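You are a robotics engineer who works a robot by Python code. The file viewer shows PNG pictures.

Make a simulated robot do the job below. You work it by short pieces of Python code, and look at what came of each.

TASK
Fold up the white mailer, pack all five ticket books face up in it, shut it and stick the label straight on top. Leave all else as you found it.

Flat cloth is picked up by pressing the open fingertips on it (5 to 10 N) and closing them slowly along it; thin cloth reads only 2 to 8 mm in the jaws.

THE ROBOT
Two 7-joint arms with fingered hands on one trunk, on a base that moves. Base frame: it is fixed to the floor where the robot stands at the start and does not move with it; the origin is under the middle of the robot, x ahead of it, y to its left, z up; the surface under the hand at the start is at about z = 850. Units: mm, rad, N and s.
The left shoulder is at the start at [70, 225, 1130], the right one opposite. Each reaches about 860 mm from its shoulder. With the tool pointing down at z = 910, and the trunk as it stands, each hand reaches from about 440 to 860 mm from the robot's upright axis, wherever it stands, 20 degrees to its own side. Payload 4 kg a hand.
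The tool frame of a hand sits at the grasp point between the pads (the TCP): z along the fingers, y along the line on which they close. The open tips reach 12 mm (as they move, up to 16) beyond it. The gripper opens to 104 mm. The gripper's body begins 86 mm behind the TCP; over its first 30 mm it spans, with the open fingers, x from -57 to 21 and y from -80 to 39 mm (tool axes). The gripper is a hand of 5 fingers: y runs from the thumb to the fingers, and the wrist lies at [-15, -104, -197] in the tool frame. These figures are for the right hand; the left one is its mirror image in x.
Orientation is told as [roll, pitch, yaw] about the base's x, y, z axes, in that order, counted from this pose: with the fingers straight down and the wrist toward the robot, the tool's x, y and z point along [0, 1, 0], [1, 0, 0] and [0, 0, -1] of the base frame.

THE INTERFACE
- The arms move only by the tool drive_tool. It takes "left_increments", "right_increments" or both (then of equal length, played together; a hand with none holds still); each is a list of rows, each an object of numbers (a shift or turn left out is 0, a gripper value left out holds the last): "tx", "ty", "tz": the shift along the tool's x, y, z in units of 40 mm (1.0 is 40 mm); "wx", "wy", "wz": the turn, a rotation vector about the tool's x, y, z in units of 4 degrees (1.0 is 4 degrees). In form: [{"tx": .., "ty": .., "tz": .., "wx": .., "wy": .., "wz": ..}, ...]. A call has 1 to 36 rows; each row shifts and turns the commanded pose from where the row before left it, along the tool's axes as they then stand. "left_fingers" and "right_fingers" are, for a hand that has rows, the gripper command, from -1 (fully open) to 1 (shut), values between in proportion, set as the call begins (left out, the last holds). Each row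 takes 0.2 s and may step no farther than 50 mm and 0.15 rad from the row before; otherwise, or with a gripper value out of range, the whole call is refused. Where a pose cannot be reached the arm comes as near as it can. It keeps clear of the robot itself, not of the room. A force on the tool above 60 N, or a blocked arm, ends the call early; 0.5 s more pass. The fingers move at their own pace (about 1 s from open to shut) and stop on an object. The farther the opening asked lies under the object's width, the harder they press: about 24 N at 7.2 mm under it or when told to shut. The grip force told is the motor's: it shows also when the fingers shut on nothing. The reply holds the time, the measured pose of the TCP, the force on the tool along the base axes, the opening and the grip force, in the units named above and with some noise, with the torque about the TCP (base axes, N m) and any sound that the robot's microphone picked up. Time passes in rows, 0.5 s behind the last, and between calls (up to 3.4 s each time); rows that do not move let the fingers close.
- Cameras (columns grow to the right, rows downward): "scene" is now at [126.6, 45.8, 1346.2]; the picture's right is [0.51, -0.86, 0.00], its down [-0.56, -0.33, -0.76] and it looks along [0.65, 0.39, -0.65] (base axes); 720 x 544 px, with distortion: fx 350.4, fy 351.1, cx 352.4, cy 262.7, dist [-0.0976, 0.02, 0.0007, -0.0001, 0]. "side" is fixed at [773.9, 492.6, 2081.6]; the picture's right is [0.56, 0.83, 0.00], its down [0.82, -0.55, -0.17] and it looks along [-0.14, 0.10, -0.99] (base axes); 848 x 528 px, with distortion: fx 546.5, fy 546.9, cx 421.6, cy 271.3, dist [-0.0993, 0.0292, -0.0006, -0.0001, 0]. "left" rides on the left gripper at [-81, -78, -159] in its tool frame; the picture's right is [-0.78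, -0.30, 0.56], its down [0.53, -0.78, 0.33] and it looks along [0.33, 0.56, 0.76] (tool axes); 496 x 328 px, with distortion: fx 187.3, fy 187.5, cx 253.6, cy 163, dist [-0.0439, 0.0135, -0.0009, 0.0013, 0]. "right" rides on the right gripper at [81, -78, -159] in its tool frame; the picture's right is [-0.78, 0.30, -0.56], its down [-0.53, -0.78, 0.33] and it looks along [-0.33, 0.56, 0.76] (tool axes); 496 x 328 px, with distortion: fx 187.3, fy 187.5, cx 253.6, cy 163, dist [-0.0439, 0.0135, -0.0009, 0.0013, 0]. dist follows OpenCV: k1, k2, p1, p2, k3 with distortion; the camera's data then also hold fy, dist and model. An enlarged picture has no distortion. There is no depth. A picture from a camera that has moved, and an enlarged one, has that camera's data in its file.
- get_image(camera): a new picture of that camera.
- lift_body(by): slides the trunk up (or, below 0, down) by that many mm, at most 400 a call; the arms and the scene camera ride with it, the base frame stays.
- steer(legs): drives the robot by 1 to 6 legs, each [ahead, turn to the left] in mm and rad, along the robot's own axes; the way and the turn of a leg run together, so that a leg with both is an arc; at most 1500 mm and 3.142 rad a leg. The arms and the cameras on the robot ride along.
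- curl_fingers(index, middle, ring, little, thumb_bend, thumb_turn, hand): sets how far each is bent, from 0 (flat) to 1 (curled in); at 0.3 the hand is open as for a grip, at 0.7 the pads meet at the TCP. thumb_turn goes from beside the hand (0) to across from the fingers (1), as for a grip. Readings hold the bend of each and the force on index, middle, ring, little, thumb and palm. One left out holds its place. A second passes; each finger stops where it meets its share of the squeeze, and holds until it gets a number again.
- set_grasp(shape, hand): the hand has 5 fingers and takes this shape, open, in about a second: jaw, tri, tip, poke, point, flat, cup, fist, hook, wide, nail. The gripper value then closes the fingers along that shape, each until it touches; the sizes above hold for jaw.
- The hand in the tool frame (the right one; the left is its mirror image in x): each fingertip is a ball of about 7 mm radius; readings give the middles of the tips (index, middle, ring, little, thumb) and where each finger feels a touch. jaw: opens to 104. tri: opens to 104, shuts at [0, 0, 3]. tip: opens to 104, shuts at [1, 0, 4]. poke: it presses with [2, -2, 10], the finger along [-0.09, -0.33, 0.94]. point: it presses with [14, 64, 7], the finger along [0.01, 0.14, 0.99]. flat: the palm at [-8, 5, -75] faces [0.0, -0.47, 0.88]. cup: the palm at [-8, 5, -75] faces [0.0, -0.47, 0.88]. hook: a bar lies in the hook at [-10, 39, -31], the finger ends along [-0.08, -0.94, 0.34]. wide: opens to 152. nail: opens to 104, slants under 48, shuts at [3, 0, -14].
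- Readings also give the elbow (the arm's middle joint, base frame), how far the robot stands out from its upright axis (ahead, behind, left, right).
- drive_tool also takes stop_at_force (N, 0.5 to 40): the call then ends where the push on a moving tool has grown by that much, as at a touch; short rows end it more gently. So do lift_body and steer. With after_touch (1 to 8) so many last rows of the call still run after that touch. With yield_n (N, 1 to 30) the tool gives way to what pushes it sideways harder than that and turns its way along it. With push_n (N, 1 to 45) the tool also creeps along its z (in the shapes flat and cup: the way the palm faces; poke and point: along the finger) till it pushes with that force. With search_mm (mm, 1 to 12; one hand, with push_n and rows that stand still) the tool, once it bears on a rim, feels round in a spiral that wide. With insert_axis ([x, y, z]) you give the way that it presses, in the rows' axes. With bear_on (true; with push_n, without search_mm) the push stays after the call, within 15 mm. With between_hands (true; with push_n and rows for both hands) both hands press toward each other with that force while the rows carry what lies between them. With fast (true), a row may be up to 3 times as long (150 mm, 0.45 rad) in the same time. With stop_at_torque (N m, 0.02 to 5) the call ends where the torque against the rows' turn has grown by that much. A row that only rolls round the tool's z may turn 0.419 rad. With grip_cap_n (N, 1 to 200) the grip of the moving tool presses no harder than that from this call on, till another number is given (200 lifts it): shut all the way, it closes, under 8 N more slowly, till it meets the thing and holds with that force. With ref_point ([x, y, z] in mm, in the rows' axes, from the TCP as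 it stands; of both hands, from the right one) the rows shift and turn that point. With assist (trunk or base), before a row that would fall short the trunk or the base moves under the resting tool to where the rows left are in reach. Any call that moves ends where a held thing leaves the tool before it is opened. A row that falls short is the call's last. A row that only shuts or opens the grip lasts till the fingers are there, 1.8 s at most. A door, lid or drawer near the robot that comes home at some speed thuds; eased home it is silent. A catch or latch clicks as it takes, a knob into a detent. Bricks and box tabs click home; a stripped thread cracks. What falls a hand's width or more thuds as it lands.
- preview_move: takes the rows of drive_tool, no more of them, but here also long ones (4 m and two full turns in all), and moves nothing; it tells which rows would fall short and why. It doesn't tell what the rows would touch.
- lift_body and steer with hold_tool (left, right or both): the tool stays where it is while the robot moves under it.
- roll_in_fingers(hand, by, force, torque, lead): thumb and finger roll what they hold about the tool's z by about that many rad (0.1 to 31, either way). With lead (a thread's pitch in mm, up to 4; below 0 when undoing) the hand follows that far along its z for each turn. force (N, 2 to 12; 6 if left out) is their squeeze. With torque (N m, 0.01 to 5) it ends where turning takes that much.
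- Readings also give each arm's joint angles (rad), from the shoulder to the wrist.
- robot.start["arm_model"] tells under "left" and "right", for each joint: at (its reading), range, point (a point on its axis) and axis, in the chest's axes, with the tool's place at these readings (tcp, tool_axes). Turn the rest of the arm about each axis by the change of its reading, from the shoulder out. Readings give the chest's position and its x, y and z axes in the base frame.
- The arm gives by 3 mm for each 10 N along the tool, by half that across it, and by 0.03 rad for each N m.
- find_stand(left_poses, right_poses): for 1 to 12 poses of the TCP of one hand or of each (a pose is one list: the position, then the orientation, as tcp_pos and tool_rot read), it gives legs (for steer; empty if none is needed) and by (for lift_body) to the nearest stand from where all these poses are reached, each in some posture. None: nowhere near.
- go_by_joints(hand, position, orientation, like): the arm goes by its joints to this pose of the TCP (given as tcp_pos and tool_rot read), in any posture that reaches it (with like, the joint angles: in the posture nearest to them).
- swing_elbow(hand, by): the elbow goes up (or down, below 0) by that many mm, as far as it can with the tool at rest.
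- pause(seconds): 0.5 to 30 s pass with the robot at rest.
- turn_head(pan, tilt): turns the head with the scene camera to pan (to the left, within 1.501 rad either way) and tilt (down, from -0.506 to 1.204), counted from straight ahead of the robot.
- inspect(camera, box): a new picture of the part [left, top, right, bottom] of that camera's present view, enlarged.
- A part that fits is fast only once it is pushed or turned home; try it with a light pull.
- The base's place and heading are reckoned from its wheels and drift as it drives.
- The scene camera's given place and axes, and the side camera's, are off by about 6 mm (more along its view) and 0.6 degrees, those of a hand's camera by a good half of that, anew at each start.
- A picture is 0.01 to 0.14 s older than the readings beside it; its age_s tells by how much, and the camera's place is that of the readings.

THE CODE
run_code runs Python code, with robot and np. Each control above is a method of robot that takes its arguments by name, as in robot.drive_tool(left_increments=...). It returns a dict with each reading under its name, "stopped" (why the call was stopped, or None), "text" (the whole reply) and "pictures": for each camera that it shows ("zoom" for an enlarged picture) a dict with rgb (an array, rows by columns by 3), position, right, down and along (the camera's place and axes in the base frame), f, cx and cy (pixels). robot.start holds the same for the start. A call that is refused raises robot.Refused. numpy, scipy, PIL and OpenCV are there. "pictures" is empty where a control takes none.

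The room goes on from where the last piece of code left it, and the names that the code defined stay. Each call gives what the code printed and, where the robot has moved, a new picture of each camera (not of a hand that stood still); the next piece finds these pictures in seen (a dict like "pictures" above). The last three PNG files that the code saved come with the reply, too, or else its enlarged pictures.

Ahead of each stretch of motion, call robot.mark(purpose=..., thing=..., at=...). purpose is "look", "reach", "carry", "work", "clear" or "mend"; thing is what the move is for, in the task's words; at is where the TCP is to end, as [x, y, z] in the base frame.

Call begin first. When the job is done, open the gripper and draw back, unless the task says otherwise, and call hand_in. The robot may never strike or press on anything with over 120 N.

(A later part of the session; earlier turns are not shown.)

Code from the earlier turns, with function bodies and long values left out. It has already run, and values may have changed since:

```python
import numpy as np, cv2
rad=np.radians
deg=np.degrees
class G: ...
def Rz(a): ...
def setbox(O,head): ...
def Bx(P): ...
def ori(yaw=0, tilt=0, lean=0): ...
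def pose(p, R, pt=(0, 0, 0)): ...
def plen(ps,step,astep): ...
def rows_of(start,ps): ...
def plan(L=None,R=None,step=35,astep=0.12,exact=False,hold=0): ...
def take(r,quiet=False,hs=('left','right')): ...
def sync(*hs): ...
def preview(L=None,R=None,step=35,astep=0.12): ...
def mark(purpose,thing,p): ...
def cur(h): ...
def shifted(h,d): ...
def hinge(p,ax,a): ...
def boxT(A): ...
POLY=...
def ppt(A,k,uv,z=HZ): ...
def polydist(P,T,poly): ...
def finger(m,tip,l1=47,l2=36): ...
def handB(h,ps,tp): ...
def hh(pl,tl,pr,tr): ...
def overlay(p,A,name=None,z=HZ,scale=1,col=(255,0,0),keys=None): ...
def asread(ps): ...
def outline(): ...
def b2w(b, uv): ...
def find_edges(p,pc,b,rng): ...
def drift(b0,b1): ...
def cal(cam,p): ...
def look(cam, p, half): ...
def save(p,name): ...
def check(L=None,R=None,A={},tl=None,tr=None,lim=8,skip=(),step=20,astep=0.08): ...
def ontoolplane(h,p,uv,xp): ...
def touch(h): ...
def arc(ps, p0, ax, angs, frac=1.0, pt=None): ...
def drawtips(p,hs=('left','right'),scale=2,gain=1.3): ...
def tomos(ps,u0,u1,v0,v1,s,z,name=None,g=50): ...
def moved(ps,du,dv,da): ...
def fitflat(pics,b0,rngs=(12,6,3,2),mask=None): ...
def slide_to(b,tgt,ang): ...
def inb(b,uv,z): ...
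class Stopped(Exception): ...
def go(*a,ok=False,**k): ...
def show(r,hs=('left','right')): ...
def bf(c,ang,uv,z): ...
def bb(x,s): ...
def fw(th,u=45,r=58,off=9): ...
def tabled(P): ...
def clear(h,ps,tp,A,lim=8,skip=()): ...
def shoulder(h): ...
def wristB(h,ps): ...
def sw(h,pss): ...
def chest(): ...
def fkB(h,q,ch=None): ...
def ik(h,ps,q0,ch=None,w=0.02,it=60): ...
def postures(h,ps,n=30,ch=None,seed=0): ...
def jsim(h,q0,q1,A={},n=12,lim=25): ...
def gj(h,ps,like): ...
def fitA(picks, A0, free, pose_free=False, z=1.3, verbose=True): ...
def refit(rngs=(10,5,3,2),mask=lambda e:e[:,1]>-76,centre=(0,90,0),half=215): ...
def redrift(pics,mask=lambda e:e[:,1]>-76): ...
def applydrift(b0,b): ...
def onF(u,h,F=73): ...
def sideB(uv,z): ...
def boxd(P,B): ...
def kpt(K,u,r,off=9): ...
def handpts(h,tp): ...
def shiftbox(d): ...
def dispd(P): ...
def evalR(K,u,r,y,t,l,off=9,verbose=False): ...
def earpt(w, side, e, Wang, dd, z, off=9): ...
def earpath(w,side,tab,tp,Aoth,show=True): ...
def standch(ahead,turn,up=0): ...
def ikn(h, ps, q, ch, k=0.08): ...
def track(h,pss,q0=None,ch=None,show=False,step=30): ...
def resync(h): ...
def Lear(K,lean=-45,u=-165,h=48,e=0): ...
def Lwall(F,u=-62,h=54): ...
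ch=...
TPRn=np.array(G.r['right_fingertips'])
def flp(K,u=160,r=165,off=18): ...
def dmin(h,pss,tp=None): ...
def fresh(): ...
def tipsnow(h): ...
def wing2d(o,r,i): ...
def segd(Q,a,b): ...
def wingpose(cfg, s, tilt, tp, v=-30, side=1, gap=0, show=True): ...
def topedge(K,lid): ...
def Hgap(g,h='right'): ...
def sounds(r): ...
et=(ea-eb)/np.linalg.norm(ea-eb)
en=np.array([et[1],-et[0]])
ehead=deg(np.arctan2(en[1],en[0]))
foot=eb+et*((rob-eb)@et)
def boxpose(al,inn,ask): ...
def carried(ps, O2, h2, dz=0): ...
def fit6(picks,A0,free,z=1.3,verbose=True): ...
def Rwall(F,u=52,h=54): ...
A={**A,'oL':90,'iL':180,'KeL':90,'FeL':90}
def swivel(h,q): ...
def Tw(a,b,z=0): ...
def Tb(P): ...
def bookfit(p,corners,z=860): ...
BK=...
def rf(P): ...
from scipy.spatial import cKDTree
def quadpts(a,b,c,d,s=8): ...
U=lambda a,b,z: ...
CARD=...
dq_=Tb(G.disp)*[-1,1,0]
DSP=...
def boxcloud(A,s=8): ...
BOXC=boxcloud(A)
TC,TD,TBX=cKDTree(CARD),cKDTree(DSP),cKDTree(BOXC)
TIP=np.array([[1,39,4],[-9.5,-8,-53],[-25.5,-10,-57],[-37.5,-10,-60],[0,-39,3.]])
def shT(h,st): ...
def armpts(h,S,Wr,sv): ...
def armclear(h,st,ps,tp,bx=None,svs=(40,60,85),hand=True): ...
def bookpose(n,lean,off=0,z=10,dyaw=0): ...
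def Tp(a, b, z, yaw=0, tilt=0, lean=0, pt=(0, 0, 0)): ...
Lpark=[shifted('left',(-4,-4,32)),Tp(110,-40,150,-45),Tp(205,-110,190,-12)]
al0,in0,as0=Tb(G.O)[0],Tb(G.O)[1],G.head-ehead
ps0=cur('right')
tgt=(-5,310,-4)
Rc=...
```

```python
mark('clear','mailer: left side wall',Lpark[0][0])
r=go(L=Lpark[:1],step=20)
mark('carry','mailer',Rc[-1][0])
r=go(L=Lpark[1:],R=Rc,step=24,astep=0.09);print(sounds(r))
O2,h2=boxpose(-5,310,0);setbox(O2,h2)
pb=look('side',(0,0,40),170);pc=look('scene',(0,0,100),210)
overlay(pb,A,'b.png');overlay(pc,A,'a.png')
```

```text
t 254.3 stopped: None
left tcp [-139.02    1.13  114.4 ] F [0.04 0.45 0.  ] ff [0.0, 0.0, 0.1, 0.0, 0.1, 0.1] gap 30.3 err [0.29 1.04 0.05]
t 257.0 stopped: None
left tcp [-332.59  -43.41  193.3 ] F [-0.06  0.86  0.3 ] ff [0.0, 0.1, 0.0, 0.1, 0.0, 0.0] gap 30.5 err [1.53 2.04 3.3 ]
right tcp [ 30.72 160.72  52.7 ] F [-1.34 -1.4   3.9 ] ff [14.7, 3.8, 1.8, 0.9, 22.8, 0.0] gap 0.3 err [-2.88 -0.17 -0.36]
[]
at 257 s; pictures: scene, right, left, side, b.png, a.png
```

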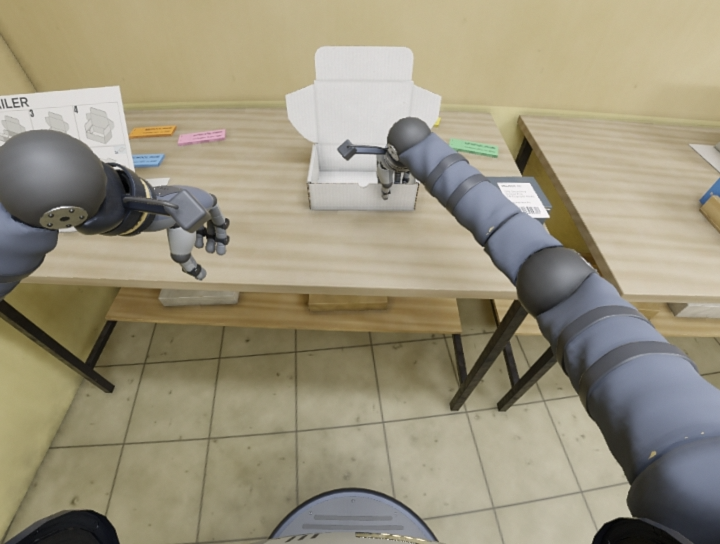

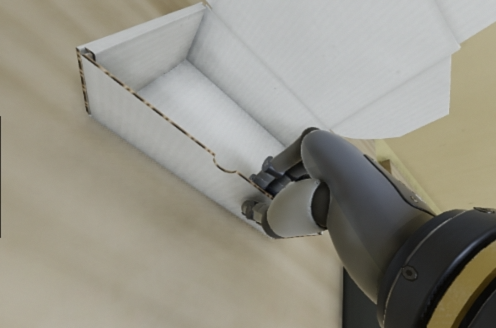

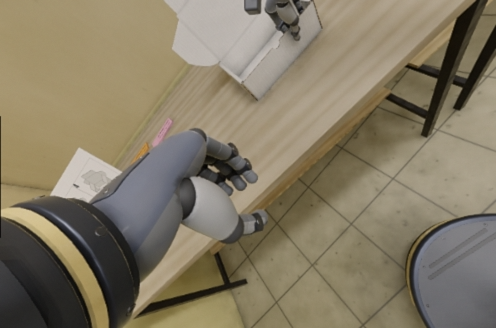

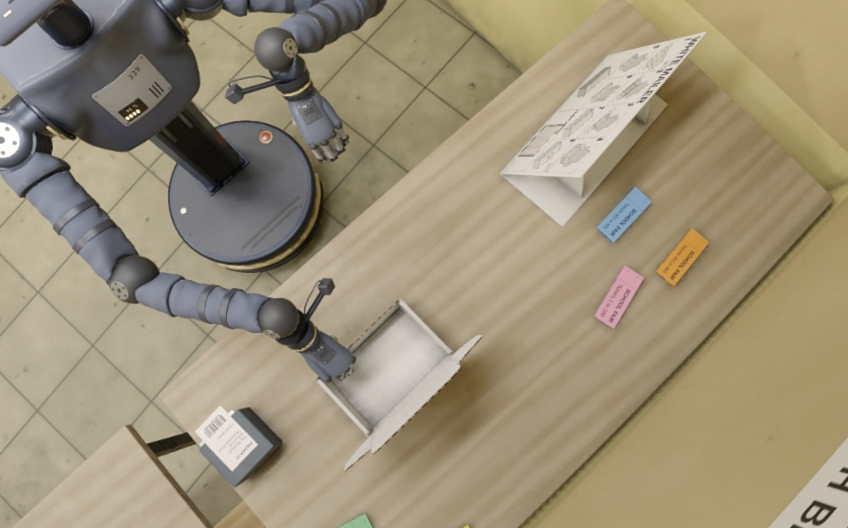

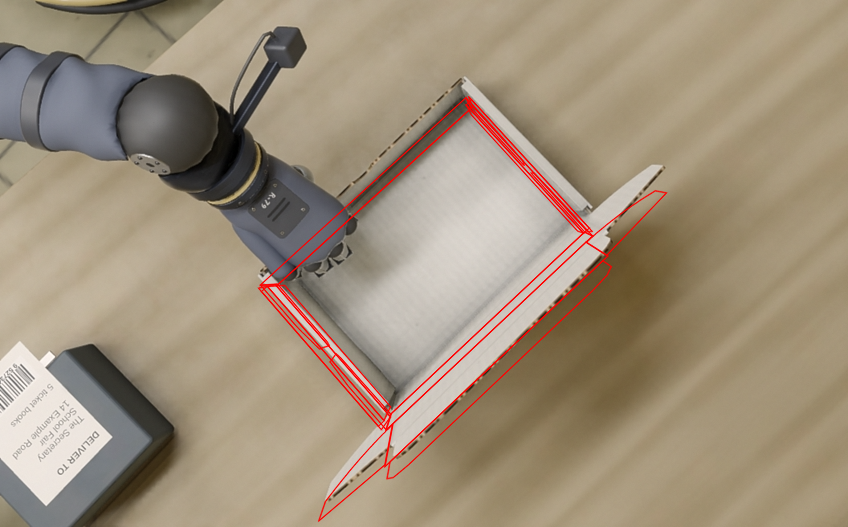

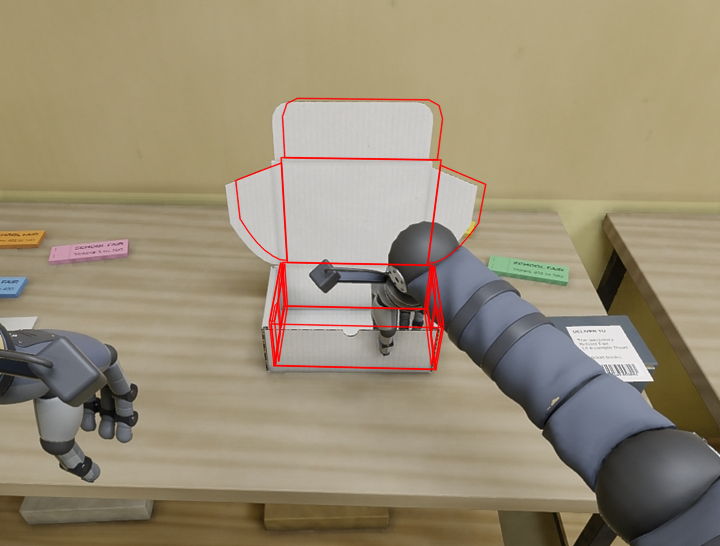

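```python
picks=[(pb,'F',(-118.3,-154),(462,79)),(pb,'F',(118.3,-154),(261,271)),(pb,'oL',(-199,78.6),(592,208)),(pb,'flL',(-177.7,275.5),(664,167)),(pb,'flR',(177.7,275.5),(326,502)),(pc,'F',(-118.3,-77),(269,370)),(pc,'F',(118.3,-77),(435,372)),(pc,'F',(-118.3,-154),(265,327)),(pc,'flL',(-177.7,275.5),(226,185)),(pc,'flR',(177.7,275.5),(477,185))]
A1,d=fitA(picks,A,['K','lid','F'],pose_free=True);shiftbox(d);A=A1;overlay(pb,A,'b.png')
def bxT(): q=Tb(G.O);return (q[0],q[1],G.head-ehead)
print(bxT());BOXC=boxcloud(A);TBX=cKDTree(BOXC)
def stnow():
    x,y,hd=G.r['robot x, y, heading'];q=Tb([x,y,850]);return (q[0],q[1],deg(hd)-ehead,G.r['chest position'][2]-850)
def toT(ps): 
    b=bxT();return moved(ps,-b[0],b[1],b[2])
def fromT(ps):
    b=bxT();return (Rz(-b[2])@(ps[0]-[-b[0],b[1],0]),Rz(-b[2])@ps[1])
def rel(st,ps): return (Rz(-st[2])@(ps[0]-[-st[0],st[1],st[3]]),Rz(-st[2])@ps[1])
def unrel(st,ps): return (Rz(st[2])@ps[0]+[-st[0],st[1],st[3]],Rz(st[2])@ps[1])
def legstands(st,legs,n=10):
    out=[]
    for L_,t_ in legs:
        for k in range(n):
            a,b,hd,z=st;hm=rad(hd)+t_/n/2;st=(a+L_/n*np.sin(hm),b+L_/n*np.cos(hm),hd+deg(t_)/n,z);out.append(st)
    return out
def drivesim(st,legs,hands):
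    ss=[st]+legstands(st,legs)
    for h,(ps,tp) in hands.items():
        rp=rel(st,ps);res=[armclear(h,s,unrel(s,rp),tp,bxT()) for s in ss]
        print(h,'L',res[0]['L'],{k:min((r[k],i) for i,r in enumerate(res)) for k in('card','disp','box','table')},'ends',(unrel(ss[-1],rp)[0]*[-1,1,1]).round())
    print('stand',np.round(ss[-1]));return ss[-1]
st0=stnow();print(st0)
for st in [(390,-130,28,400),(420,-125,28,400),(440,-125,25,400),(440,-120,30,430)]:
    print(st)
    for n,le,of in [('blue',42,25),('orange',30,0),('orange',35,15),('pink',0,0)]:
        print('  ',n,le,of,armclear('right',st,bookpose(n,le,of),TIP,bxT()))
    print('   place',armclear('right',st,toT(pose((-20,-3,20),ori(0,0,0))),TIP,bxT(),hand=False))
```

```text
{'K': 89.0, 'lid': -5.6, 'F': 88.4} pose [ -9.  -10.7   1.6] res mm [1.8 2.2 2.6 0.8 1.4 2.  8.6 3.  1.  1.1]
(np.float64(4.00868897556511), np.float64(299.2760324611833), np.float64(1.6306081746867864))
(np.float64(-6.673957667107629e-14), np.float64(-528.6274709778652), np.float64(1.1681326580735263), 323.5)
(390, -130, 28, 400)
   blue 42 25 {'L': 453, 'card': 35, 'disp': 371, 'table': 60, 'box': 6}
   orange 30 0 {'L': 602, 'card': 92, 'disp': 512, 'table': 127, 'box': 73}
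   orange 35 15 {'L': 593, 'card': 112, 'disp': 488, 'table': 117, 'box': 52}
   pink 0 0 {'L': 507, 'card': 117, 'disp': 394, 'table': 96, 'box': 16}
   place {'L': 324, 'card': 354, 'disp': 263, 'table': 95, 'box': 95}
(420, -125, 28, 400)
   blue 42 25 {'L': 434, 'card': 35, 'disp': 372, 'table': 58, 'box': 10}
   orange 30 0 {'L': 582, 'card': 95, 'disp': 509, 'table': 121, 'box': 65}
   orange 35 15 {'L': 574, 'card': 114, 'disp': 484, 'table': 111, 'box': 47}
   pink 0 0 {'L': 490, 'card': 117, 'disp': 395, 'table': 89, 'box': 18}
   place {'L': 343, 'card': 330, 'disp': 263, 'table': 91, 'box': 95}
(440, -125, 25, 400)
   blue 42 25 {'L': 434, 'card': 35, 'disp': 375, 'table': 58, 'box': 18}
   orange 30 0 {'L': 583, 'card': 91, 'disp': 514, 'table': 122, 'box': 73}
   orange 35 15 {'L': 576, 'card': 109, 'disp': 489, 'table': 112, 'box': 55}
   pink 0 0 {'L': 493, 'card': 116, 'disp': 401, 'table': 90, 'box': 30}
   place {'L': 355, 'card': 328, 'disp': 263, 'table': 92, 'box': 95}
(440, -120, 30, 430)
   blue 42 25 {'L': 433, 'card': 35, 'disp': 381, 'table': 82, 'box': 31}
   orange 30 0 {'L': 574, 'card': 91, 'disp': 515, 'table': 127, 'box': 69}
   orange 35 15 {'L': 567, 'card': 108, 'disp': 491, 'table': 117, 'box': 53}
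   pink 0 0 {'L': 484, 'card': 115, 'disp': 404, 'table': 107, 'box': 27}
   place {'L': 374, 'card': 318, 'disp': 263, 'table': 110, 'box': 96}
at 257 s; pictures: b.png
```

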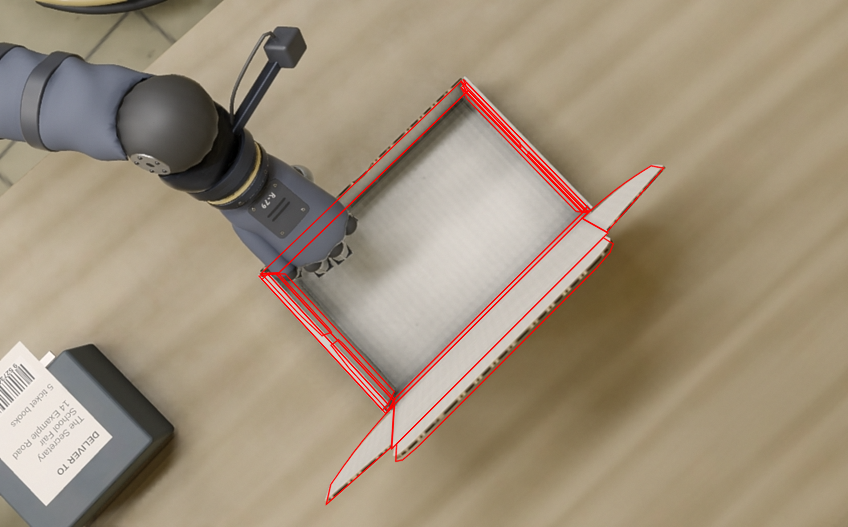

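```python
bx=bxT();res=[]
for a in (420,450,480,510):
  for b in (-200,-170,-140,-120):
    for hd in (20,30,40,48):
      for z in (400,440):
        st=(a,b,hd,z);S=shT('right',st);eb=TBX.query((S-[-bx[0],bx[1],0])@Rz(bx[2]))[0]-391
        o=armclear('right',st,bookpose('orange',33,10),TIP,bx);bl=armclear('right',st,bookpose('blue',42,25),TIP,bx)
        if o['L']<=603 and eb>38: res.append((round(eb),st,S.round(),o,bl))
for x in sorted(res,key=lambda x:-x[0])[:24]: print(x)
```

```text
(107, (510, -200, 48, 440), array([-411.,   14.,  440.]), {'L': 561, 'card': 56, 'disp': 549, 'table': 121, 'box': 123}, {'L': 427, 'card': 33, 'disp': 446, 'table': 91, 'box': 116})
(105, (510, -200, 40, 440), array([-383.,   -2.,  440.]), {'L': 581, 'card': 56, 'disp': 553, 'table': 121, 'box': 131}, {'L': 444, 'card': 35, 'disp': 436, 'table': 91, 'box': 105})
(94, (480, -200, 48, 440), array([-381.,   14.,  440.]), {'L': 569, 'card': 64, 'disp': 541, 'table': 121, 'box': 115}, {'L': 433, 'card': 35, 'disp': 430, 'table': 91, 'box': 98})
(90, (480, -200, 40, 440), array([-353.,   -2.,  440.]), {'L': 590, 'card': 62, 'disp': 548, 'table': 121, 'box': 125}, {'L': 451, 'card': 35, 'disp': 423, 'table': 92, 'box': 91})
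(86, (510, -200, 48, 400), array([-411.,   14.,  400.]), {'L': 543, 'card': 68, 'disp': 531, 'table': 96, 'box': 101}, {'L': 401, 'card': 35, 'disp': 428, 'table': 56, 'box': 88})
(86, (510, -170, 30, 440), array([-350.,    3.,  440.]), {'L': 587, 'card': 66, 'disp': 544, 'table': 121, 'box': 120}, {'L': 448, 'card': 35, 'disp': 420, 'table': 91, 'box': 88})
(85, (510, -170, 48, 440), array([-411.,   44.,  440.]), {'L': 536, 'card': 69, 'disp': 529, 'table': 118, 'box': 99}, {'L': 406, 'card': 35, 'disp': 436, 'table': 92, 'box': 104})
(84, (510, -170, 40, 440), array([-383.,   28.,  440.]), {'L': 556, 'card': 71, 'disp': 531, 'table': 121, 'box': 103}, {'L': 422, 'card': 35, 'disp': 425, 'table': 91, 'box': 93})
(82, (450, -200, 48, 440), array([-351.,   14.,  440.]), {'L': 577, 'card': 71, 'disp': 535, 'table': 121, 'box': 110}, {'L': 440, 'card': 35, 'disp': 417, 'table': 91, 'box': 84})
(77, (510, -200, 40, 400), array([-383.,   -2.,  400.]), {'L': 564, 'card': 68, 'disp': 534, 'table': 107, 'box': 107}, {'L': 418, 'card': 35, 'disp': 421, 'table': 56, 'box': 77})
(76, (450, -200, 40, 440), array([-323.,   -2.,  440.]), {'L': 600, 'card': 67, 'disp': 546, 'table': 121, 'box': 123}, {'L': 460, 'card': 35, 'disp': 413, 'table': 92, 'box': 81})
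(74, (510, -140, 20, 440), array([-323.,    3.,  440.]), {'L': 596, 'card': 70, 'disp': 542, 'table': 121, 'box': 118}, {'L': 456, 'card': 35, 'disp': 411, 'table': 92, 'box': 80})
(73, (480, -170, 30, 440), array([-320.,    3.,  440.]), {'L': 597, 'card': 70, 'disp': 541, 'table': 121, 'box': 118}, {'L': 457, 'card': 35, 'disp': 410, 'table': 92, 'box': 79})
(72, (480, -170, 40, 440), array([-353.,   28.,  440.]), {'L': 565, 'card': 78, 'disp': 525, 'table': 121, 'box': 97}, {'L': 430, 'card': 35, 'disp': 412, 'table': 91, 'box': 80})
(72, (480, -170, 48, 440), array([-381.,   44.,  440.]), {'L': 544, 'card': 78, 'disp': 521, 'table': 121, 'box': 91}, {'L': 412, 'card': 35, 'disp': 419, 'table': 92, 'box': 87})
(72, (510, -200, 30, 400), array([-350.,  -27.,  400.]), {'L': 595, 'card': 61, 'disp': 549, 'table': 121, 'box': 128}, {'L': 446, 'card': 35, 'disp': 417, 'table': 59, 'box': 73})
(69, (480, -200, 48, 400), array([-381.,   14.,  400.]), {'L': 550, 'card': 76, 'disp': 523, 'table': 100, 'box': 92}, {'L': 406, 'card': 35, 'disp': 415, 'table': 56, 'box': 69})
(68, (420, -200, 48, 440), array([-321.,   14.,  440.]), {'L': 588, 'card': 77, 'disp': 532, 'table': 121, 'box': 107}, {'L': 449, 'card': 35, 'disp': 406, 'table': 91, 'box': 76})
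(68, (510, -140, 30, 440), array([-350.,   33.,  440.]), {'L': 562, 'card': 81, 'disp': 522, 'table': 121, 'box': 93}, {'L': 427, 'card': 35, 'disp': 409, 'table': 91, 'box': 78})
(66, (510, -170, 48, 400), array([-411.,   44.,  400.]), {'L': 517, 'card': 81, 'disp': 513, 'table': 85, 'box': 77}, {'L': 379, 'card': 35, 'disp': 420, 'table': 57, 'box': 76})
(65, (510, -120, 20, 440), array([-323.,   23.,  440.]), {'L': 580, 'card': 81, 'disp': 526, 'table': 121, 'box': 99}, {'L': 443, 'card': 35, 'disp': 404, 'table': 91, 'box': 73})
(64, (510, -140, 48, 440), array([-411.,   74.,  440.]), {'L': 511, 'card': 81, 'disp': 513, 'table': 109, 'box': 78}, {'L': 387, 'card': 35, 'disp': 426, 'table': 96, 'box': 92})
(63, (510, -170, 40, 400), array([-383.,   28.,  400.]), {'L': 538, 'card': 82, 'disp': 514, 'table': 94, 'box': 80}, {'L': 396, 'card': 35, 'disp': 410, 'table': 56, 'box': 63})
(62, (450, -170, 40, 440), array([-323.,   28.,  440.]), {'L': 576, 'card': 84, 'disp': 522, 'table': 121, 'box': 94}, {'L': 439, 'card': 35, 'disp': 402, 'table': 91, 'box': 70})
at 257 s; pictures: none, as the robot has not moved
```

```python
def chT(st):
    P=Tw(st[0],st[1],st[3]);return P,Rz(st[2]+ehead).T
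def tour(n,le,of,zp):
    g=bookpose(n,le,of);up=(g[0]+[0,0,110],g[1]);pl_=toT(pose((-22+of,-3,zp),ori(0,0,min(le,33))));ab=(pl_[0]+[0,0,105-zp+20],pl_[1])
    via=(np.array([-330,340,140.]),ori(3,0,min(le,33)))
    return [via,up,g,up,via,ab,pl_,ab]
TOUR=tour('pink',0,0,14)+tour('orange',30,5,24)+tour('blue',42,25,34)
for st in [(450,-190,53,440),(450,-185,42,440),(460,-175,35,440)]:
    ch=chT(st);pz=postures('right',fromT(TOUR[0]),ch=ch,n=20);q0=[q for m,q,e in pz if q[5]<0 and -2<q[2]<0.5][0]
    o,q=track('right',[fromT(p) for p in TOUR],q0=q0,ch=ch)
    cl=[armclear('right',st,p,TIP,bx,hand=(i%8<5)) for i,p in enumerate(TOUR)]
    print(st,q0.round(1),max(x[0] for x in o),[(i,)+x[1:] for i,x in enumerate(o) if x[2]<0.3],{k:min((c[k],i) for i,c in enumerate(cl)) for k in('card','box','table')},min(c['L'] for c in cl),max(c['L'] for c in cl))
o,q=track('right',[fromT(p) for p in TOUR[16:]],q0=q0,ch=ch,show=True)
```

```text
Traceback (most recent call last):
  File "code167", line 9, in <module>
    ch=chT(st);pz=postures('right',fromT(TOUR[0]),ch=ch,n=20);q0=[q for m,q,e in pz if q[5]<0 and -2<q[2]<0.5][0]
                                                                 ~~~~~~~~~~~~~~~~~~~~~~~~~~~~~~~~~~~~~~~~~~~~~^^^
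IndexError: list index out of range
at 257 s; pictures: none, as the robot has not moved
```

```python
for st in [(450,-190,53,440),(450,-185,42,440),(460,-175,35,440)]:
    print([armclear('right',st,p,TIP,bx)['L'] for p in TOUR[:8]],[ (round(m,2),q.round(1).tolist()) for m,q,e in postures('right',fromT(TOUR[2]),ch=chT(st),n=12)[:4]])
```

```text
[237, 439, 482, 439, 237, 414, 458, 414] [(np.float64(0.94), [0.2, 1.3, -0.7, 1.6, 0.6, -0.8, 1.3]), (np.float64(0.59), [0.2, 0.2, 0.7, 1.6, 0.0, -1.2, -0.0]), (np.float64(0.39), [1.4, 0.0, 2.2, 1.6, -0.6, -0.8, -1.5]), (np.float64(0.38), [0.5, -0.0, 1.0, 1.6, -0.2, -1.2, -0.4])]
[243, 462, 503, 462, 243, 385, 432, 385] [(np.float64(1.05), [0.7, 1.1, -1.1, 1.5, 0.6, -0.9, 1.2]), (np.float64(1.01), [0.5, 0.9, -0.7, 1.5, 0.5, -1.0, 1.0]), (np.float64(0.5), [0.4, 0.1, 0.5, 1.5, -0.1, -1.2, -0.0]), (np.float64(0.37), [1.1, 1.1, -1.7, 1.5, -2.5, 0.8, -1.7])]
[248, 472, 512, 472, 248, 376, 424, 376] [(np.float64(0.97), [0.6, 0.8, -0.7, 1.4, 0.4, -1.0, 0.9]), (np.float64(0.43), [0.4, 0.0, 0.4, 1.4, -0.1, -1.2, -0.0]), (np.float64(0.39), [1.2, 0.9, -1.8, 1.4, -2.5, 0.8, -1.7]), (np.float64(0.36), [0.5, -0.0, 0.5, 1.4, -0.2, -1.2, -0.1])]
at 257 s; pictures: none, as the robot has not moved
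```

```python
def Tq(a,b,z,yaw=0,tilt=0,lean=0): return (np.array([-a,b,z],float),ori(yaw,tilt,lean))
def tour(n,le,of,zp):
    g=bookpose(n,le,of);up=(g[0]+[0,0,45],g[1]);l2=min(le,33);pl_=toT(pose((-22+of,-3,zp),ori(0,0,l2)));ab=(pl_[0]+[0,0,106-zp],pl_[1])
    v=[Tq(400,440,75,4,0,l2),Tq(295,335,95,2,0,l2),Tq(200,298,106,2,0,l2)]
    return v[::-1]+[up,g,up]+v+[ab,pl_,ab]
TOUR=tour('pink',0,0,14)+tour('orange',30,5,24)+tour('blue',42,25,34)
for st in [(450,-190,53,470),(450,-185,42,470),(460,-180,36,470),(470,-190,42,450)]:
    ch=chT(st);q0,e=ik('right',fromT(TOUR[4]),[0.6,0.9,-0.8,1.5,0.5,-1.0,1.0],ch)
    o,q=track('right',[fromT(p) for p in TOUR[4:]],q0=q0,ch=ch)
    cl=[armclear('right',st,p,TIP,bx,hand=(i%12!=10)) for i,p in enumerate(TOUR)]
    print(st,max(x[0] for x in o),[(i+4,)+x[1:] for i,x in enumerate(o) if x[2]<0.25],{k:min((c[k],i) for i,c in enumerate(cl)) for k in('card','box','table')},min(c['L'] for c in cl),max(c['L'] for c in cl))
    print([c['box'] for c in cl])
o,q=track('right',[fromT(p) for p in TOUR[28:]],q0=q0,ch=ch,show=True)
```

```text
(450, -190, 53, 470) 40 [(7, 4, 0.16), (8, 4, 0.22), (9, 2, 0.02), (10, 2, 0.02), (11, 2, 0.02), (12, 2, 0.08), (13, 2, 0.04), (14, 3, 0.07), (18, 1, 0.08), (19, 1, 0.1)] {'card': (17, 27), 'box': (19, 25), 'table': (100, 28)} 284 589
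[35, 58, 123, 94, 89, 94, 123, 58, 35, 34, 90, 34, 29, 21, 63, 113, 123, 113, 63, 21, 29, 34, 67, 34, 29, 19, 54, 105, 102, 105, 54, 19, 29, 34, 69, 34]
(450, -185, 42, 470) 0 [(7, 4, 0.16), (8, 4, 0.16), (9, 2, 0.16), (10, 3, 0.07), (11, 2, 0.15), (12, 2, 0.19), (13, 3, 0.17), (19, 1, 0.14), (20, 1, 0.22), (31, 1, 0.09), (32, 1, 0.21)] {'card': (17, 27), 'box': (19, 25), 'table': (100, 28)} 283 597
[35, 58, 107, 86, 85, 86, 107, 58, 35, 34, 90, 34, 29, 21, 62, 117, 130, 117, 62, 21, 29, 34, 67, 34, 29, 19, 54, 92, 92, 92, 54, 19, 29, 34, 69, 34]
(460, -180, 36, 470) 0 [(7, 4, 0.18), (8, 4, 0.16), (10, 3, 0.08), (13, 3, 0.15), (19, 1, 0.09), (20, 1, 0.16), (31, 1, 0.08), (32, 1, 0.18)] {'card': (17, 27), 'box': (19, 25), 'table': (100, 28)} 285 608
[35, 58, 104, 87, 87, 87, 104, 58, 35, 34, 90, 34, 29, 21, 61, 125, 140, 125, 61, 21, 29, 34, 67, 34, 29, 19, 54, 94, 94, 94, 54, 19, 29, 34, 69, 34]
(470, -190, 42, 450) 129 [(7, 4, 0.15), (8, 4, 0.18), (9, 2, 0.12), (10, 3, 0.15), (11, 2, 0.14), (14, 5, 0.13), (15, 1, 0.02), (16, 1, 0.02), (17, 1, 0.02), (27, 1, 0.02), (28, 1, 0.02), (29, 1, 0.02)] {'card': (17, 27), 'box': (19, 25), 'table': (100, 28)} 280 585
[35, 58, 105, 88, 84, 88, 105, 58, 35, 34, 90, 34, 29, 21, 63, 114, 124, 114, 63, 21, 29, 34, 67, 34, 29, 19, 54, 96, 92, 96, 54, 19, 29, 34, 69, 34]
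[-612.  135.   10.] [ 0.02  0.76 -0.41  1.72  0.16 -0.6   1.67] (0, 4, 0.79) elb [-201. -116.  205.]
[-612.  135.   55.] [ 0.05  0.86 -0.43  1.85  0.21 -0.7   1.73] (0, 4, 0.67) elb [-187.  -95.  229.]
[-392.  152.   75.] [-0.82  1.07  0.41  1.9   0.83 -0.45  1.15] (0, 1, 0.33) elb [ -66. -162.  333.]
[-290.   44.   95.] [-1.04  0.48  0.85  2.13  1.24 -0.68  0.41] (0, 1, 0.11) elb [ -72. -352.  293.]
[-196.    4.  106.] [-0.85  0.2   1.2   2.    1.48 -1.13 -0.06] (0, 1, 0.3) elb [-137. -402.  234.]
[  3.  -3. 106.] [-0.71  0.46  1.61  1.27  1.53 -1.56 -0.54] (0, 1, 0.44) elb [-107. -315.  233.]
[ 3. -3. 34.] [-0.64  0.46  1.54  1.09  1.49 -1.48 -0.72] (0, 1, 0.52) elb [-119. -300.  218.]
[  3.  -3. 106.] [-0.71  0.46  1.61  1.27  1.53 -1.56 -0.54] (0, 1, 0.44) elb [-107. -315.  233.]
at 257 s; pictures: none, as the robot has not moved
```

```python
st0=stnow();S2=(460,-178,36,455)
def legsto(st,tg):
    da,db=tg[0]-st[0],tg[1]-st[1];h1=deg(np.arctan2(da,db));return [[0,round(rad(h1-st[2]),3)],[round(float(np.hypot(da,db)),1),0],[0,round(rad(tg[2]-h1),3)]]
legs=legsto(st0,S2);print(legs)
Rtrav=unrel(st0,(np.array([300,520,215-st0[3]]),ori(-20,0,0)))
up=S2[3]-st0[3];stu=st0[:3]+(S2[3],)
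drivesim(stu,legs,{'right':((Rtrav[0]+[0,0,up],Rtrav[1]),TIP),'left':((toT(cur('left'))[0]+[0,0,up],toT(cur('left'))[1]),G.r['left_fingertips'])})
resync('right')
Rout=[shifted('right',(0,-3,55)),pose((90,-130,150),ori(-3,2,0)),fromT(Rtrav)]
check(R=Rout,A=A,tr=Hgap(40),lim=10);print(dmin('right',Rout),sw('right',Rout));preview(R=Rout)
```

```text
[[0, np.float64(0.899)], [578.4, 0], [0, np.float64(-0.291)]]
right L 362 {'card': (47, 20), 'disp': (240, 6), 'box': (98, 30), 'table': (240, 11)} ends [523. 419. 346.]
left L 263 {'card': (187, 30), 'disp': (564, 0), 'box': (388, 0), 'table': (286, 30)} ends [867.  49. 322.]
stand [ 460. -178.   36.  455.]
right aim - reading [ 1.7  0.9 -2.1]
21 hands (225.4, 'palm', 'cam', 5) []
123 [584, 530, 362]
12 rows: every row is in reach
right fingertips at the last pose, as now bent (base frame): [[485.0, 91.0, 1061.0], [482.0, 73.0, 1061.0], [478.0, 58.0, 1066.0], [474.0, 44.0, 1077.0], [472.0, 86.0, 1062.0]]
at 257 s; pictures: scene, side
```

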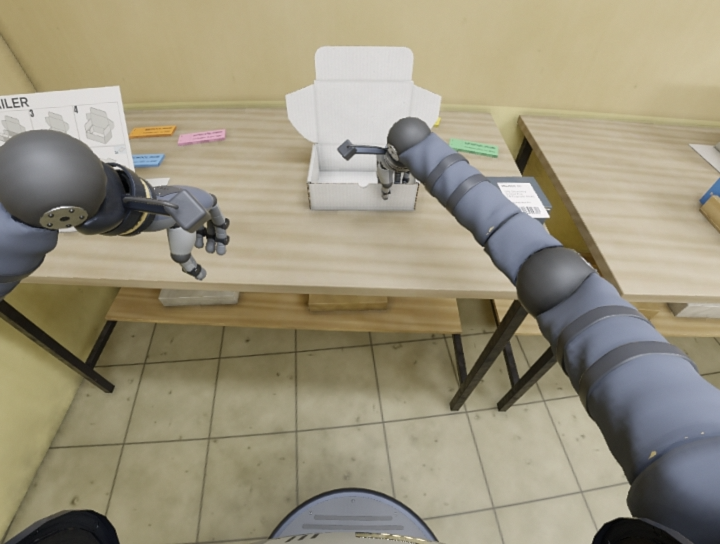

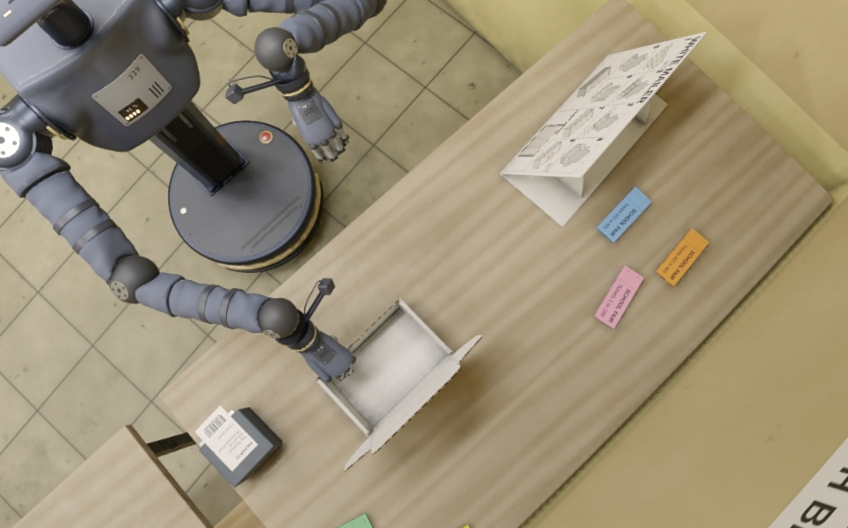

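```python
import inspect as _i
names=[k for k,v in globals().items() if callable(v) and getattr(v,'__module__',None) in ('__main__',None,__name__) and not k.startswith('_')]
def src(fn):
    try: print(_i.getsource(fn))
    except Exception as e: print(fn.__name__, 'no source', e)
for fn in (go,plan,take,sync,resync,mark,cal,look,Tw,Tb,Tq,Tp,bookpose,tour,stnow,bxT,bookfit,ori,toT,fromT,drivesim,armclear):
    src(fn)
print({k:v for k,v in vars(G).items() if not k.startswith('__')})
print(BK)
```

```text
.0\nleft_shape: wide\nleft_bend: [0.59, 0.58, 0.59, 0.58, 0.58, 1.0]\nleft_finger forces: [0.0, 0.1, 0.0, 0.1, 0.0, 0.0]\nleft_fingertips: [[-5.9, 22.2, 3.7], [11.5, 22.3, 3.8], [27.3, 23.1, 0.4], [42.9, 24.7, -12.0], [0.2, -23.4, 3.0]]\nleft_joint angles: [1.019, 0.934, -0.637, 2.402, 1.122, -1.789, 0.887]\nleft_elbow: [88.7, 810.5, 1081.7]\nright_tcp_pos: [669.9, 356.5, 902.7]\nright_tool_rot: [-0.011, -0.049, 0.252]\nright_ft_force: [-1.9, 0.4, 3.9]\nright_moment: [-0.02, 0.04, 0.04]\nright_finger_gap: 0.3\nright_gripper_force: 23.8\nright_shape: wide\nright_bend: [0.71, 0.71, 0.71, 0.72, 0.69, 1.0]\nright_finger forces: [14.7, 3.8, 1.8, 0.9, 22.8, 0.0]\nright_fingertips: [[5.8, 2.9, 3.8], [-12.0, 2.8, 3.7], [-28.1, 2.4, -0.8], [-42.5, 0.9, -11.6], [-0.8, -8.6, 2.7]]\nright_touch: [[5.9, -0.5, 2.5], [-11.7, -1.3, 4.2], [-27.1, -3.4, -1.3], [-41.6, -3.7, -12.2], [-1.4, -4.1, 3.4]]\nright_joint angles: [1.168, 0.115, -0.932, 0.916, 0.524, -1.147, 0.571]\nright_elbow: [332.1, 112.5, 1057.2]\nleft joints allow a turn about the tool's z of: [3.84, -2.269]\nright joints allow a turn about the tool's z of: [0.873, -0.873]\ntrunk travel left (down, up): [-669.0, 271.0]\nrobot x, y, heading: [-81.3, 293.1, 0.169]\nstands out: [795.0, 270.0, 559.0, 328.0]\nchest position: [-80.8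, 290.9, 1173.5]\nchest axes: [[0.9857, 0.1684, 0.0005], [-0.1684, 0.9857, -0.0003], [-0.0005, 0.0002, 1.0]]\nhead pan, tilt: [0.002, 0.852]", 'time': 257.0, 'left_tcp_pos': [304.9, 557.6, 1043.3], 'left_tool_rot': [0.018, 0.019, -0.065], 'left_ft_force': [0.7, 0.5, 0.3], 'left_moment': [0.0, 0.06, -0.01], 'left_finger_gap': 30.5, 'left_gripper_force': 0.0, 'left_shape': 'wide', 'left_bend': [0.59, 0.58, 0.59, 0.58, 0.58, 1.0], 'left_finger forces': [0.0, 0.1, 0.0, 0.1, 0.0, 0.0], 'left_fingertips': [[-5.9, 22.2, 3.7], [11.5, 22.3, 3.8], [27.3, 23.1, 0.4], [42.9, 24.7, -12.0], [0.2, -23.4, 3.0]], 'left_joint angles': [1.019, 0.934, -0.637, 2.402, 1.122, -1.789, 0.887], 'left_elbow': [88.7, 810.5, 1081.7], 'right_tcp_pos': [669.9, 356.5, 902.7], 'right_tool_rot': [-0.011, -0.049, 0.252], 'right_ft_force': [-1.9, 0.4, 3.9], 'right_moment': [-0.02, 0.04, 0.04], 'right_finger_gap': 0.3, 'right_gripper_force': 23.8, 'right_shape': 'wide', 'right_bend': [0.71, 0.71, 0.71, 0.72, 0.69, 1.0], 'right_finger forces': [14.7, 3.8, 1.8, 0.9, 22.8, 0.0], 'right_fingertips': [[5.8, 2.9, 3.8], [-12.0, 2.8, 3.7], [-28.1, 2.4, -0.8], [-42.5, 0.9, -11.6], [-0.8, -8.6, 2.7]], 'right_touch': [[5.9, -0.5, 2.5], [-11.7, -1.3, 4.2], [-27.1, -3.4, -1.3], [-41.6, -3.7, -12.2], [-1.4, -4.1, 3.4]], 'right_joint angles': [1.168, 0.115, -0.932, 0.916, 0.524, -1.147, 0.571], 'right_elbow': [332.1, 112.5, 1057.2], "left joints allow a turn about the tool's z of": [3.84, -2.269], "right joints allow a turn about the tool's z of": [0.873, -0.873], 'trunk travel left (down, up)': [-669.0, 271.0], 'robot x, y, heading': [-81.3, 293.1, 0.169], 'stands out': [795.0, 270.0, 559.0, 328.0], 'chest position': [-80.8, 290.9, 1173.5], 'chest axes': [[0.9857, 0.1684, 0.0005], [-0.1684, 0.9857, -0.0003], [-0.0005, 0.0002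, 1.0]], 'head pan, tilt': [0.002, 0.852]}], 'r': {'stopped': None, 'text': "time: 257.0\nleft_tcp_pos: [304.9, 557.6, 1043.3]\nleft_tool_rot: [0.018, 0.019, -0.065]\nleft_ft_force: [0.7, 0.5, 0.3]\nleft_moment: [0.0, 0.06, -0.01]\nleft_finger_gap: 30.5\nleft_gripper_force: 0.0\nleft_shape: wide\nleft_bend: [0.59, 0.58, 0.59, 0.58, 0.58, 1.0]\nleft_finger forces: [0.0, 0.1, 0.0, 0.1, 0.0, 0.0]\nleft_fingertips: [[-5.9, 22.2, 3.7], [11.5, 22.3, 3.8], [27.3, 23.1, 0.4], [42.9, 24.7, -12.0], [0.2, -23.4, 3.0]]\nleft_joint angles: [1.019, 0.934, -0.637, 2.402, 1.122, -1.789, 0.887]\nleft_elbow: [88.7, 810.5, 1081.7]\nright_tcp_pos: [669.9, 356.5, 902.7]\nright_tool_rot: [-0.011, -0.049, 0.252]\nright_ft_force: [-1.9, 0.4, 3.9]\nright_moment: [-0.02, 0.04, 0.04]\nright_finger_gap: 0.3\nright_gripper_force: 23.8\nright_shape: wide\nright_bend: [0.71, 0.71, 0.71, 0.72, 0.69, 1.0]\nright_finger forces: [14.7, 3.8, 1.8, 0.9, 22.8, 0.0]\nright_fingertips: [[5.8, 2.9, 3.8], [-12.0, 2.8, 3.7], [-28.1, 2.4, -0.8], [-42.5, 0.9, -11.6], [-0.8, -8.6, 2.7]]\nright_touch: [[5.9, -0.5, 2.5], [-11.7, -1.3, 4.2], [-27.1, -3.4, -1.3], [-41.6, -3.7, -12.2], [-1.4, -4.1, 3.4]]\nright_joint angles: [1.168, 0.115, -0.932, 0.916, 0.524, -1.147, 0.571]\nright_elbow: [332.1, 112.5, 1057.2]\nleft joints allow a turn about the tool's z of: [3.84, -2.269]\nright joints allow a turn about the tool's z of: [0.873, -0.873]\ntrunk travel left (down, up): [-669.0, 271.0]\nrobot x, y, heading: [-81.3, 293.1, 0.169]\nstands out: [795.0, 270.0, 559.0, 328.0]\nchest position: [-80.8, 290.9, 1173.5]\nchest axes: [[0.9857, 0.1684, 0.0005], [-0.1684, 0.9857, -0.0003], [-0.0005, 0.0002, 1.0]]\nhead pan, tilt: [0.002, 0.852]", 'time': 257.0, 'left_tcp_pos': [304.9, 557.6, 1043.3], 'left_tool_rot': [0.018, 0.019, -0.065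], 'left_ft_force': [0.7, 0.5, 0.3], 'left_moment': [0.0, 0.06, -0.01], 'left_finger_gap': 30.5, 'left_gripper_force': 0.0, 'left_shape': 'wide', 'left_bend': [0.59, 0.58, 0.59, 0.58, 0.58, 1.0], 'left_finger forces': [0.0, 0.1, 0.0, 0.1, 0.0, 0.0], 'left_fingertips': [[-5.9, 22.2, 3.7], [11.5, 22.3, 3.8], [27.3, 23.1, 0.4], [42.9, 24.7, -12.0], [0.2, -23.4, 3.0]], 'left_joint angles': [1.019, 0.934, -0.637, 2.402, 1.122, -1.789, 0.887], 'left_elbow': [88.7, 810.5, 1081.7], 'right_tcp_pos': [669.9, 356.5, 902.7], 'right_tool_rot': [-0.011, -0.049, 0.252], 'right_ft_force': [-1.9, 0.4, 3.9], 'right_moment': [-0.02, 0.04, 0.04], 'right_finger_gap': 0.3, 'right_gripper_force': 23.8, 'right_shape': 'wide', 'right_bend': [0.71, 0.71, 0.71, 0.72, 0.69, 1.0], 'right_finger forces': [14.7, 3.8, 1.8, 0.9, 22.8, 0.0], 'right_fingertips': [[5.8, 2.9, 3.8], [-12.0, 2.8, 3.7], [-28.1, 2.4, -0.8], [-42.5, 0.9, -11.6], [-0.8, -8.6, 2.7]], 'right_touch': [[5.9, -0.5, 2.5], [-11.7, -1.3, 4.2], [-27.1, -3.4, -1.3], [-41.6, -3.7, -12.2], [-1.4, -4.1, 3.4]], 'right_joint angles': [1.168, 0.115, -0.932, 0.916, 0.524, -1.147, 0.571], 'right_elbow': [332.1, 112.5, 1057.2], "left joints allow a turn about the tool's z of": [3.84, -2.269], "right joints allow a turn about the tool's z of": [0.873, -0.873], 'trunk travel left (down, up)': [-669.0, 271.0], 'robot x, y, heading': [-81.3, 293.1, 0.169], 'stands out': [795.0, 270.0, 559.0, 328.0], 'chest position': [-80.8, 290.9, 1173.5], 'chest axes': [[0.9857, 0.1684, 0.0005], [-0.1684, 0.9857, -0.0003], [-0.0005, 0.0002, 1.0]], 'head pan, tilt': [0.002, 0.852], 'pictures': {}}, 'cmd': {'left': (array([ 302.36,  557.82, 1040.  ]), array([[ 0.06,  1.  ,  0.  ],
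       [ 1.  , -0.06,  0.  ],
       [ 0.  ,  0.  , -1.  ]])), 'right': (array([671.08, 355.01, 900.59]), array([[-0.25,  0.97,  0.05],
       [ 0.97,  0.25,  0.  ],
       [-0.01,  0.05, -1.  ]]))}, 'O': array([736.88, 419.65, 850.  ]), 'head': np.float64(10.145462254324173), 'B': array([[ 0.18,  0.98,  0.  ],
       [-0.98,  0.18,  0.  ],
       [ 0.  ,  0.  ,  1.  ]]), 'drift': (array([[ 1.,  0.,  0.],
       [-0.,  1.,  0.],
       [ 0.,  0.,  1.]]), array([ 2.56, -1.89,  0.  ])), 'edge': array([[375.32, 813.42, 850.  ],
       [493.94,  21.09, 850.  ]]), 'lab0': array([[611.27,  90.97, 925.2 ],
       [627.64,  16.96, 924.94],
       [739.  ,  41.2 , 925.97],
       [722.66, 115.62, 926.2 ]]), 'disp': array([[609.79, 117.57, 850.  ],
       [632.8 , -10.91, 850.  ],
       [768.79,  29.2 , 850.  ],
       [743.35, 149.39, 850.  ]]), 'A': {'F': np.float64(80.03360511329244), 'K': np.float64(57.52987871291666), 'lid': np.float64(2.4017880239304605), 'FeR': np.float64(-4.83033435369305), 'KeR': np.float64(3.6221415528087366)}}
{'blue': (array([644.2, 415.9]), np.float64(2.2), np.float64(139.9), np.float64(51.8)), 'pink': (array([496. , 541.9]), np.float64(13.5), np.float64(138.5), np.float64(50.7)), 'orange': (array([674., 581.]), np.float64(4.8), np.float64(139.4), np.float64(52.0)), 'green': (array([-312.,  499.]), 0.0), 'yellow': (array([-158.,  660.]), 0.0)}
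at 257 s; pictures: none, as the robot has not moved
```

```python
ps=robot.get_image(camera='scene')['pictures']['scene']; pd=robot.get_image(camera='side')['pictures']['side']
from PIL import Image
Image.fromarray(ps['rgb']).resize((1080,816)).save('/tmp/a.png'); Image.fromarray(pd['rgb']).resize((1272,792)).save('/tmp/b.png')
```

```text
at 257 s; pictures: a.png, b.png
```

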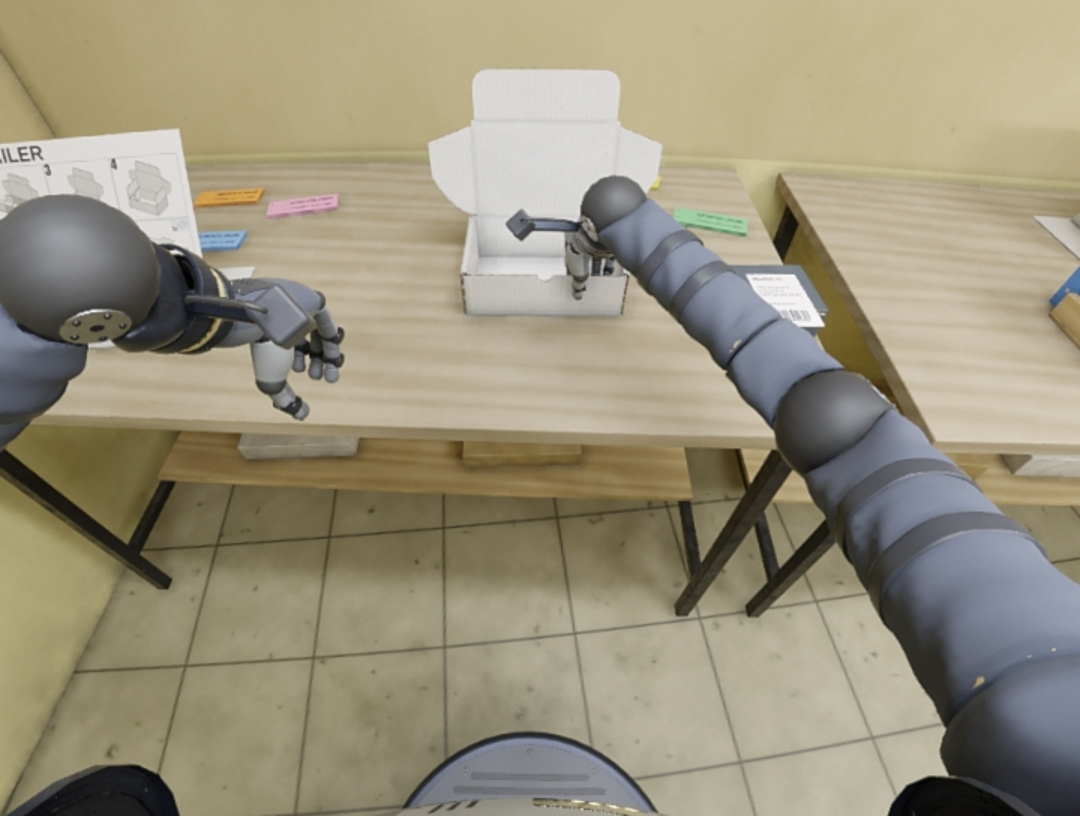

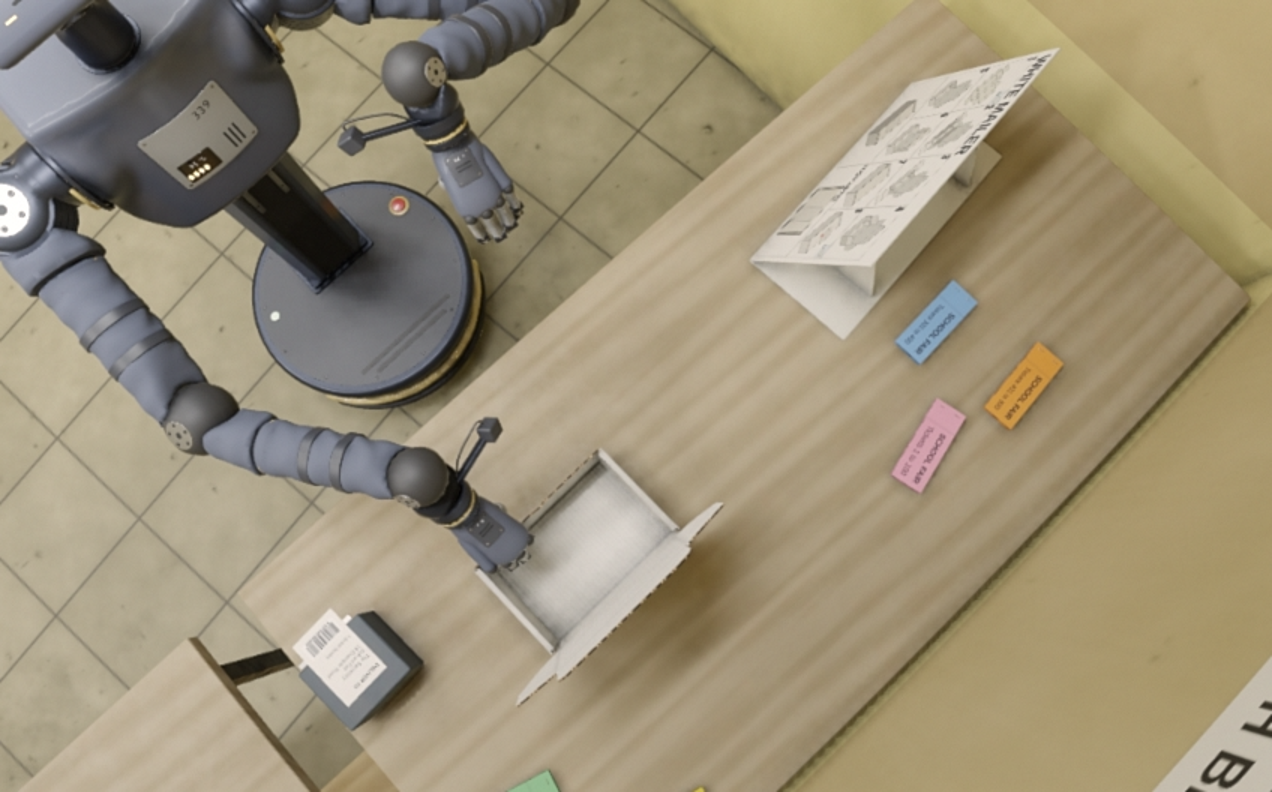

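```python
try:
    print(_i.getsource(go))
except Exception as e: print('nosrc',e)
import dis
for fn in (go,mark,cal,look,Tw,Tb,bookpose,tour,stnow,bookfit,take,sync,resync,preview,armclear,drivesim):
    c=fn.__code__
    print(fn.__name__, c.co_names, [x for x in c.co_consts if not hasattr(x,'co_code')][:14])
print([k for k in vars(G) if not k.startswith('__')])
print(foot,et,en)
print(stnow(),bxT())
```

```text
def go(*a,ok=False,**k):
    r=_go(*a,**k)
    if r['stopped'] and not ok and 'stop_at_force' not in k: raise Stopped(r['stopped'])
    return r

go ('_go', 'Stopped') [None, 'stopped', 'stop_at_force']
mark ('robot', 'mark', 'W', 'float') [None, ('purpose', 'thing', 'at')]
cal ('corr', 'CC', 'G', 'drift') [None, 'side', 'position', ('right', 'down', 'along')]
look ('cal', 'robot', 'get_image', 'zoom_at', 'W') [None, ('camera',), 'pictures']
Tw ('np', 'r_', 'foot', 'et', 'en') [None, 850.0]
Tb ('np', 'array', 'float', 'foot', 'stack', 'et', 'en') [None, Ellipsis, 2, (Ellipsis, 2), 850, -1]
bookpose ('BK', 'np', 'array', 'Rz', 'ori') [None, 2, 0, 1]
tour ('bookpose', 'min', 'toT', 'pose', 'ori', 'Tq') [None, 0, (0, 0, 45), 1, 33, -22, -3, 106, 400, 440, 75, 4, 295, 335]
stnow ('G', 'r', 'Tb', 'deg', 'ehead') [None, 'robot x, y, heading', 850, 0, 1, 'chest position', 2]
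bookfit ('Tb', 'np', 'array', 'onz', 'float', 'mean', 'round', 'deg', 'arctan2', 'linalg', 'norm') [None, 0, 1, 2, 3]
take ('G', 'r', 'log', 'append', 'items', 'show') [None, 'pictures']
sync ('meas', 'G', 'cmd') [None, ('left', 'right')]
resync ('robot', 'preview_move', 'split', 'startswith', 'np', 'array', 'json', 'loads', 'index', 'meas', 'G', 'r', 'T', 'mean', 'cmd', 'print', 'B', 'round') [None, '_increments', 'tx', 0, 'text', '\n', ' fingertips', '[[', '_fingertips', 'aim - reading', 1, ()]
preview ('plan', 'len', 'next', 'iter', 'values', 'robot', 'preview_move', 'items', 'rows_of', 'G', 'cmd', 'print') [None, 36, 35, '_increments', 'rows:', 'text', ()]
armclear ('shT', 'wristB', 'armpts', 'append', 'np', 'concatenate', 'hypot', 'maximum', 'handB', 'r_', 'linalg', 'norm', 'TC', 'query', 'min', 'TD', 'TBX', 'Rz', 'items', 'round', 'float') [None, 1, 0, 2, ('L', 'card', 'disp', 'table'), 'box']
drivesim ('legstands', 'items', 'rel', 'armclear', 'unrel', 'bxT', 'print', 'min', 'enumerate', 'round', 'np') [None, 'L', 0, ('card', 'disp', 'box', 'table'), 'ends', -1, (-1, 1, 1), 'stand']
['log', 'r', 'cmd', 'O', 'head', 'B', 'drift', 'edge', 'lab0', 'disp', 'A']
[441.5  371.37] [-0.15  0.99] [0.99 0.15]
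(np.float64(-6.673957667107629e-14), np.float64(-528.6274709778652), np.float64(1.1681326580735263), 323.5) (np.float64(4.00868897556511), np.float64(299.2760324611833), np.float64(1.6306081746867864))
at 257 s; pictures: none, as the robot has not moved
```

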